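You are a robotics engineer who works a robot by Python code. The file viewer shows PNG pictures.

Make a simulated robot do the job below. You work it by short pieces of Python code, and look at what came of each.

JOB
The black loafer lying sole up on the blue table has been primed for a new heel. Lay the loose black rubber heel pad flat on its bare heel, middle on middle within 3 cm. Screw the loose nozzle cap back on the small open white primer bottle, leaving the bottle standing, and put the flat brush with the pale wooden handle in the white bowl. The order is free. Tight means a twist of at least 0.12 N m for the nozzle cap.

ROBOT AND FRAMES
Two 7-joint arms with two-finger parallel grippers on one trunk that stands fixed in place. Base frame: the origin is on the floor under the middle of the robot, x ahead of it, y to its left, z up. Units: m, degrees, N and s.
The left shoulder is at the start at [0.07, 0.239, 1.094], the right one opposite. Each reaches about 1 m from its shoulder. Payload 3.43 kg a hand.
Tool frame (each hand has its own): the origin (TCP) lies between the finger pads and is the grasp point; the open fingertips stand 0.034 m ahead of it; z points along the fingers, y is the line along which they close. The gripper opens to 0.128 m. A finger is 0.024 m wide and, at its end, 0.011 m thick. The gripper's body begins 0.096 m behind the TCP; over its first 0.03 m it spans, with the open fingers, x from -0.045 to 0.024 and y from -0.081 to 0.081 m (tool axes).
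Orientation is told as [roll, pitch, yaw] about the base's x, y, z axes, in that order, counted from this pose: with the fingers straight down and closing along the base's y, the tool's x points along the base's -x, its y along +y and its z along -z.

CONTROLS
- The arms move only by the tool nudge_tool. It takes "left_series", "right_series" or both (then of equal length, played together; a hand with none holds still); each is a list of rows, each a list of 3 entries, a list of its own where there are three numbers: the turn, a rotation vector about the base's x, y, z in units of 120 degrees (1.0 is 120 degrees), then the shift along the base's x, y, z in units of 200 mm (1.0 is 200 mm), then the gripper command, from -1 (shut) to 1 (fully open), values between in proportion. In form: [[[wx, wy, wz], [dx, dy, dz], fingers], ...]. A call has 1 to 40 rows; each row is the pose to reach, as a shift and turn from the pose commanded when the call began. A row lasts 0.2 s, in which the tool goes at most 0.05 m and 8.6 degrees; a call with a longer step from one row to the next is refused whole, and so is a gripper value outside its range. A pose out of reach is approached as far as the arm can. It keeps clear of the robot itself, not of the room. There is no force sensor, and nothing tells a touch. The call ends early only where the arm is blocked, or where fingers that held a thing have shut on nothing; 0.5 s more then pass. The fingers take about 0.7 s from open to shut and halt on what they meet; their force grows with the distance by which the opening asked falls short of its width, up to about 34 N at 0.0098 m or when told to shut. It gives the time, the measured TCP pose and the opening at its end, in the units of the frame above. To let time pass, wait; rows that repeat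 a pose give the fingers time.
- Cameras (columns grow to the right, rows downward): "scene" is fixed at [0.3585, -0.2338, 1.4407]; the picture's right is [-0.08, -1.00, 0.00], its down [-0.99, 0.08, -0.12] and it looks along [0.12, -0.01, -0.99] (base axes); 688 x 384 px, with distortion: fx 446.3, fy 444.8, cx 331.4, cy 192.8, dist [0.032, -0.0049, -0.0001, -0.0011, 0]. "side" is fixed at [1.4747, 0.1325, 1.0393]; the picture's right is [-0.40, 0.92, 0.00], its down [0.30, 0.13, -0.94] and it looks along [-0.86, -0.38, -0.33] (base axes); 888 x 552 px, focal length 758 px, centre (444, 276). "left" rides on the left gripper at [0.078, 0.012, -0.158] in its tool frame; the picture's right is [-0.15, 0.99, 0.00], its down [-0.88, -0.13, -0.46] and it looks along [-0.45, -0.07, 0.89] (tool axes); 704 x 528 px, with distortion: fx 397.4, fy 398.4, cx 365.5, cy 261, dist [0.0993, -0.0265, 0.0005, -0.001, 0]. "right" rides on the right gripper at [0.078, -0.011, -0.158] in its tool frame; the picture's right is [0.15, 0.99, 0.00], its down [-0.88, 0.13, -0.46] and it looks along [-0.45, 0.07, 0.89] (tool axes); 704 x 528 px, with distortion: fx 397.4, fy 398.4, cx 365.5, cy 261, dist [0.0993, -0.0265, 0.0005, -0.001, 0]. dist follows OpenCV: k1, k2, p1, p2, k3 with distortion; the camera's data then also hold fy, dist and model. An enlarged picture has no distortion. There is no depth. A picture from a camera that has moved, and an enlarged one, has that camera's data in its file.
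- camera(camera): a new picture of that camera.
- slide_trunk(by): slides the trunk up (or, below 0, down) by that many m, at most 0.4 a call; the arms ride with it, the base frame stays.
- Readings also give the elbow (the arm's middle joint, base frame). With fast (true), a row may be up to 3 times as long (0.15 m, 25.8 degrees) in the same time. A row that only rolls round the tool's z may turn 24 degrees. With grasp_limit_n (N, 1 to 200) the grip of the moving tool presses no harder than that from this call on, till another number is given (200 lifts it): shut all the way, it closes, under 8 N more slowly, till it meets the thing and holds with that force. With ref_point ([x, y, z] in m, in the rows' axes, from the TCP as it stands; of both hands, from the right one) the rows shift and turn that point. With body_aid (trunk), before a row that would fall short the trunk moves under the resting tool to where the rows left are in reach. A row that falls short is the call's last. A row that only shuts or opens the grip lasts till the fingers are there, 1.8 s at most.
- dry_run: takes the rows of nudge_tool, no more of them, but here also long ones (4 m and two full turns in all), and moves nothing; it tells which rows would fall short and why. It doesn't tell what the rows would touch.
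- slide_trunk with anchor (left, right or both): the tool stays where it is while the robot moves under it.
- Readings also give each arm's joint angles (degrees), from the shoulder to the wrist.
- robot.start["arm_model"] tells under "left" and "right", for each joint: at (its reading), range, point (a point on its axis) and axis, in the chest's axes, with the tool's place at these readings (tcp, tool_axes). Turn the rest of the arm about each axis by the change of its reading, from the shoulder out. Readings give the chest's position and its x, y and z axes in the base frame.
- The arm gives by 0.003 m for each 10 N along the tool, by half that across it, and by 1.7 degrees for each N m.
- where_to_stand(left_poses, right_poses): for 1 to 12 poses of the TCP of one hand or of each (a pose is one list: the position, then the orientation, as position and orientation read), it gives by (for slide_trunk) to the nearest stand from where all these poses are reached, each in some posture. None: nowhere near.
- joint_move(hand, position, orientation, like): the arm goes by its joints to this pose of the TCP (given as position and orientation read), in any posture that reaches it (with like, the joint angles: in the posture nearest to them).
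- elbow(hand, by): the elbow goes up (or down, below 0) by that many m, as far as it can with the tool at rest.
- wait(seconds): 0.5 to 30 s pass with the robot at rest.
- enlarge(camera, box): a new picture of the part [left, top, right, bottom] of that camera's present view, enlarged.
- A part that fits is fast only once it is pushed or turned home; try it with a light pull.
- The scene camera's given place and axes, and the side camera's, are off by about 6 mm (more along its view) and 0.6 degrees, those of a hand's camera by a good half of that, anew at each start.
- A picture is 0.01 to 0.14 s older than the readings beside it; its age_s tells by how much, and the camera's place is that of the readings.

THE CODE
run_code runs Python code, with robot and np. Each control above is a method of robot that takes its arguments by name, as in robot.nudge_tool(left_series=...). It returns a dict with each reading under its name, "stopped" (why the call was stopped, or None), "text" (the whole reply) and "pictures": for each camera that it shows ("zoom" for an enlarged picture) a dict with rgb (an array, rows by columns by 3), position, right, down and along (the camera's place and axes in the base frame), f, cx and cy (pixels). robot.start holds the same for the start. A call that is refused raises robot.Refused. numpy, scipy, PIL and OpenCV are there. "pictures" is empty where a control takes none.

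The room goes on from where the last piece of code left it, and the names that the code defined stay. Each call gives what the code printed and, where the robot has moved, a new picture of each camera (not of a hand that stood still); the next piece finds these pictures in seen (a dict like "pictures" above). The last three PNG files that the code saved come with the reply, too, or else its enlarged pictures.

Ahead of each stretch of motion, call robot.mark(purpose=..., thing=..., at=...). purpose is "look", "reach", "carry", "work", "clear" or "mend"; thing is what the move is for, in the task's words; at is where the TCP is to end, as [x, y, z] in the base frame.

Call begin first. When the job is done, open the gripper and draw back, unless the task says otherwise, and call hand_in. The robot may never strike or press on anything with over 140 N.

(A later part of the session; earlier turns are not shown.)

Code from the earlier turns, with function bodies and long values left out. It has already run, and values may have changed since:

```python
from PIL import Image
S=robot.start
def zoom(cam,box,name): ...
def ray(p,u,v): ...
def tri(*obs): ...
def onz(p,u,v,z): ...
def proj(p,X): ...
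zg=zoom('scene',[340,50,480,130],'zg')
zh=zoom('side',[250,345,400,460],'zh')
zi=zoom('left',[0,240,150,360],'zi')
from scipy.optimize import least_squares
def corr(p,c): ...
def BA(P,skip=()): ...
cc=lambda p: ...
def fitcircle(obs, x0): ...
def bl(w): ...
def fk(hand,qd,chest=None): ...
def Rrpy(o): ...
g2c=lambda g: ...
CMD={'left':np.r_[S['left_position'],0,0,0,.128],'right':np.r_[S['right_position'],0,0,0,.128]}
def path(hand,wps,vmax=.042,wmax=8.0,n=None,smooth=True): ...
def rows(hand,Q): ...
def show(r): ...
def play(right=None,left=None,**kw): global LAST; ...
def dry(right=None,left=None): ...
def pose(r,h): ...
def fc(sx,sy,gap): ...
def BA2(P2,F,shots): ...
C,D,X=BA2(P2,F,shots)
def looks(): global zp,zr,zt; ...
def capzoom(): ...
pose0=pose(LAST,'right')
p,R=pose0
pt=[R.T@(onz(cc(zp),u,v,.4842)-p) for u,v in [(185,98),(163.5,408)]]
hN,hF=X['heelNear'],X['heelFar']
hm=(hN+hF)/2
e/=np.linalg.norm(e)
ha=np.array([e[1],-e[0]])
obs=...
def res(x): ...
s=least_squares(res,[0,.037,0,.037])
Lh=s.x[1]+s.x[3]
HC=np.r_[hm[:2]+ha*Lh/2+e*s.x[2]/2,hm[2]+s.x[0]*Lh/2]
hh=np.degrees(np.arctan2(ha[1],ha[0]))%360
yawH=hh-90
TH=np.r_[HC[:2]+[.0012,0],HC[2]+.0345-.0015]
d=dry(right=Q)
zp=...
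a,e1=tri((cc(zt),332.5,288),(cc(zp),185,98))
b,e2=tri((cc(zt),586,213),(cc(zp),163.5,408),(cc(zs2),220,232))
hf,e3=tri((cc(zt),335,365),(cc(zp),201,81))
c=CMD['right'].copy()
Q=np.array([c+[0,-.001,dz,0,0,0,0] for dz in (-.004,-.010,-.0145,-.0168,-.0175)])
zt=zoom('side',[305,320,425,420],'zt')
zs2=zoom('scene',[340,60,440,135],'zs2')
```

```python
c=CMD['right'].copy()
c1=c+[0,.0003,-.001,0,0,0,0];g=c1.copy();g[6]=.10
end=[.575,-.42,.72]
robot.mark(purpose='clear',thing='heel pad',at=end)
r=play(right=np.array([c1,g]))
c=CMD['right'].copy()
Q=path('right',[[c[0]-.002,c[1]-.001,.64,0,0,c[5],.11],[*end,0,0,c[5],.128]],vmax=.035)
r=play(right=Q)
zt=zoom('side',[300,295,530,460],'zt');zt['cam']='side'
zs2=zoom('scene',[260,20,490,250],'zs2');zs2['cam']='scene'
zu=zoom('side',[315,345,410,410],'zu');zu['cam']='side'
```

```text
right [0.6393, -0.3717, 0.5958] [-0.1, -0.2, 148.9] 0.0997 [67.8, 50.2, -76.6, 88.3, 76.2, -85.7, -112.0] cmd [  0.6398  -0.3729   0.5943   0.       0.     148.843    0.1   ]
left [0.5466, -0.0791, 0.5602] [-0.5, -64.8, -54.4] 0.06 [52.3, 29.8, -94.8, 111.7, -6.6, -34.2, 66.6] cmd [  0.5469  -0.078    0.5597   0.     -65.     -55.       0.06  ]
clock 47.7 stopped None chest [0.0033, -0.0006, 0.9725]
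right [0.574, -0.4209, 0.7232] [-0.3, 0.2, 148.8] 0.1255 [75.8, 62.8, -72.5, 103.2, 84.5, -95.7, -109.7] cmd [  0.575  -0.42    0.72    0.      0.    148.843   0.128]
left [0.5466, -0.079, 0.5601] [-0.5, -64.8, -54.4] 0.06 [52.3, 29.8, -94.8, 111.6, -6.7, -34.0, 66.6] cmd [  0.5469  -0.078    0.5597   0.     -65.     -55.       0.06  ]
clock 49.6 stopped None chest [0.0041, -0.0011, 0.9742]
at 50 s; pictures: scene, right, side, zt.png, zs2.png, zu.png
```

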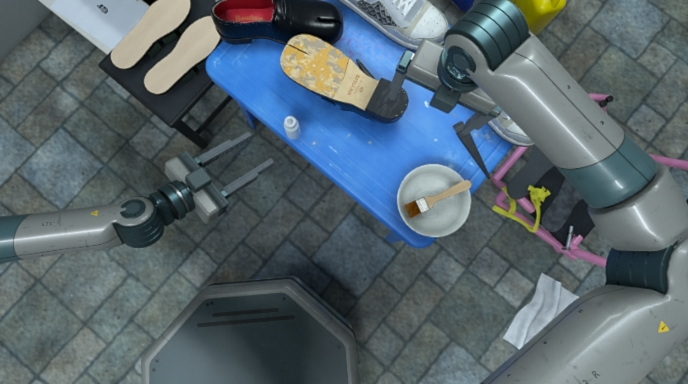

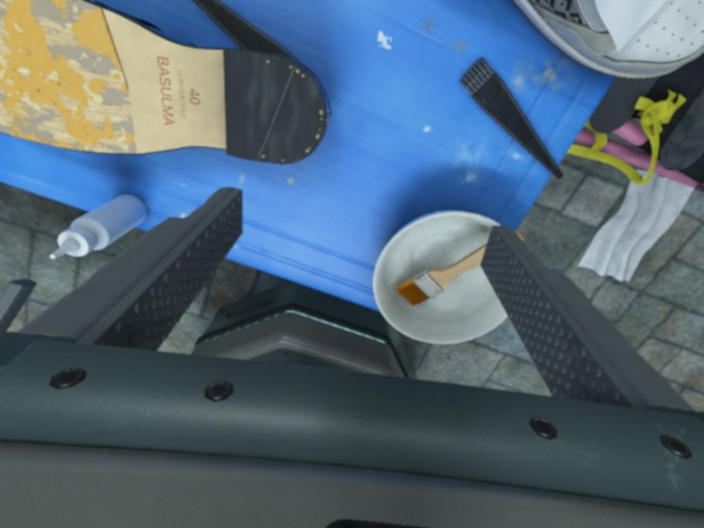

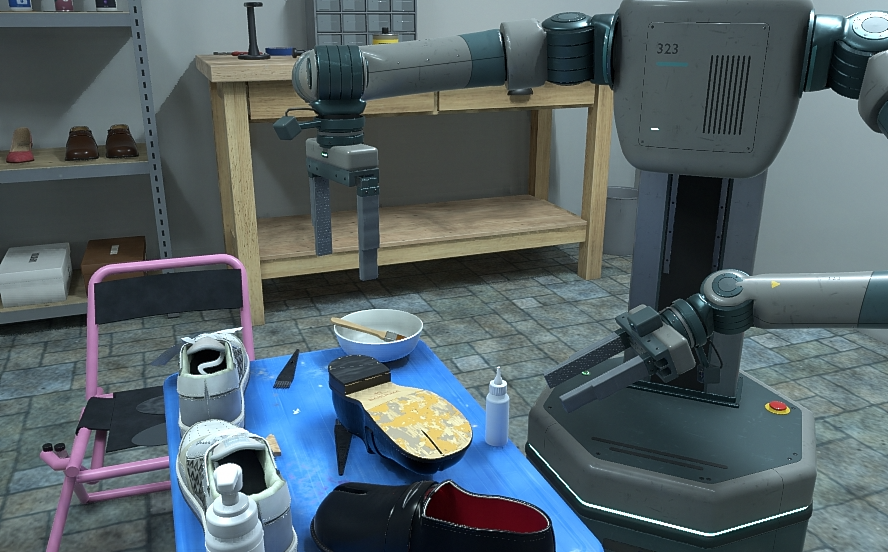

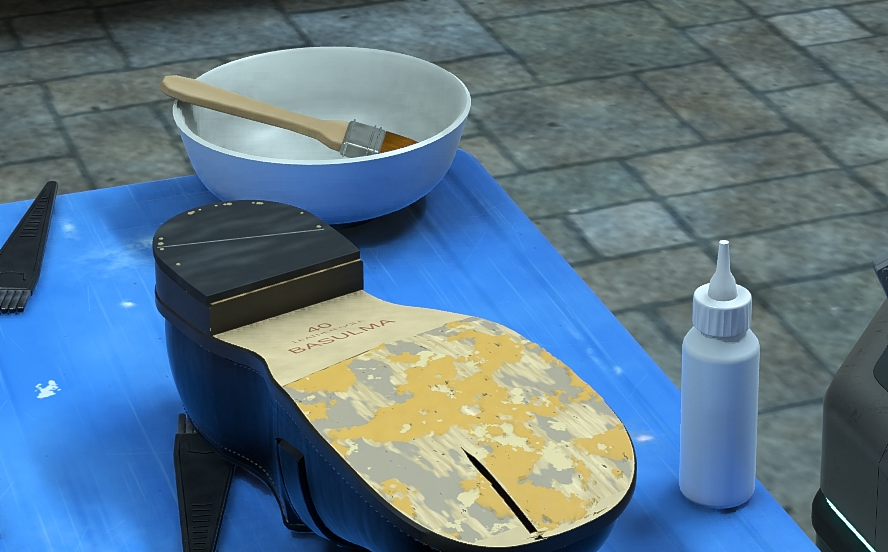

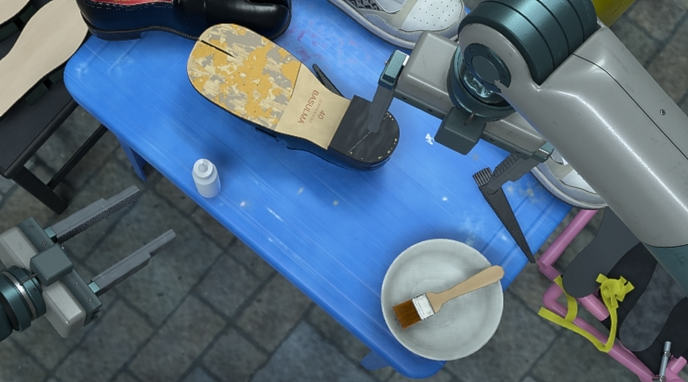

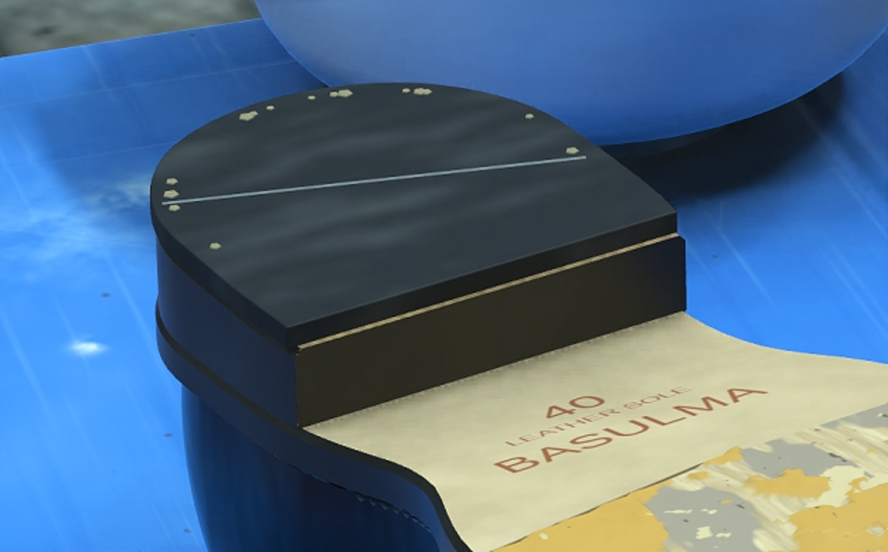

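```python
a=S['pictures']['side']['rgb'][280:552,140:620];b=seen['side']['rgb'][280:552,140:620]
df=np.clip(np.abs(a.astype(int)-b.astype(int))*3,0,255).astype(np.uint8)
Image.fromarray(np.vstack([np.hstack([a,b]),np.hstack([df,df*0])])).save('diff.png')
q=cc(zu);print(onz(q,287,329,.5657)-hF,onz(q,676,213,.5657)-hN)
```

```text
[ 0.0022 -0.0006  0.0046] [ 0.0008 -0.0003  0.0045]
at 50 s; pictures: diff.png
```

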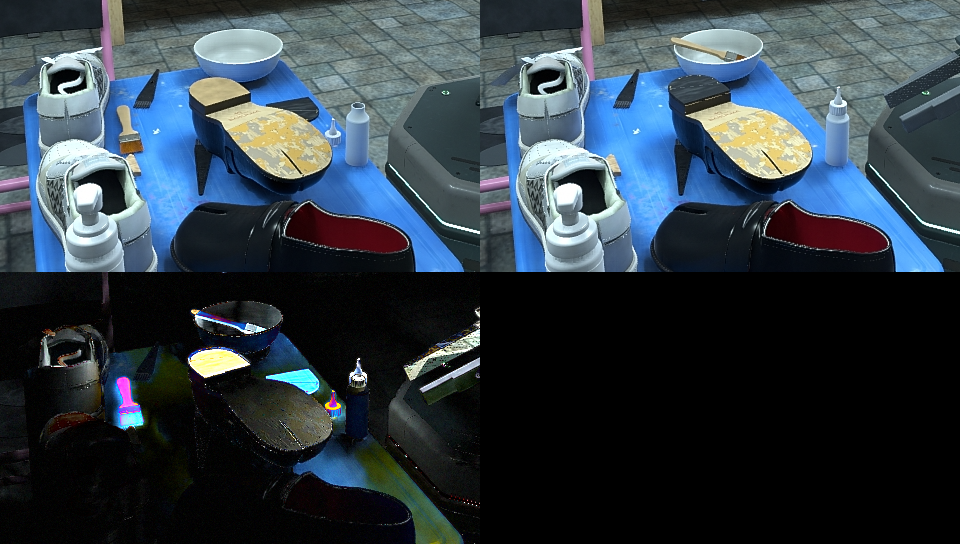

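Request:
hand_in()

```text
Handed in.
```

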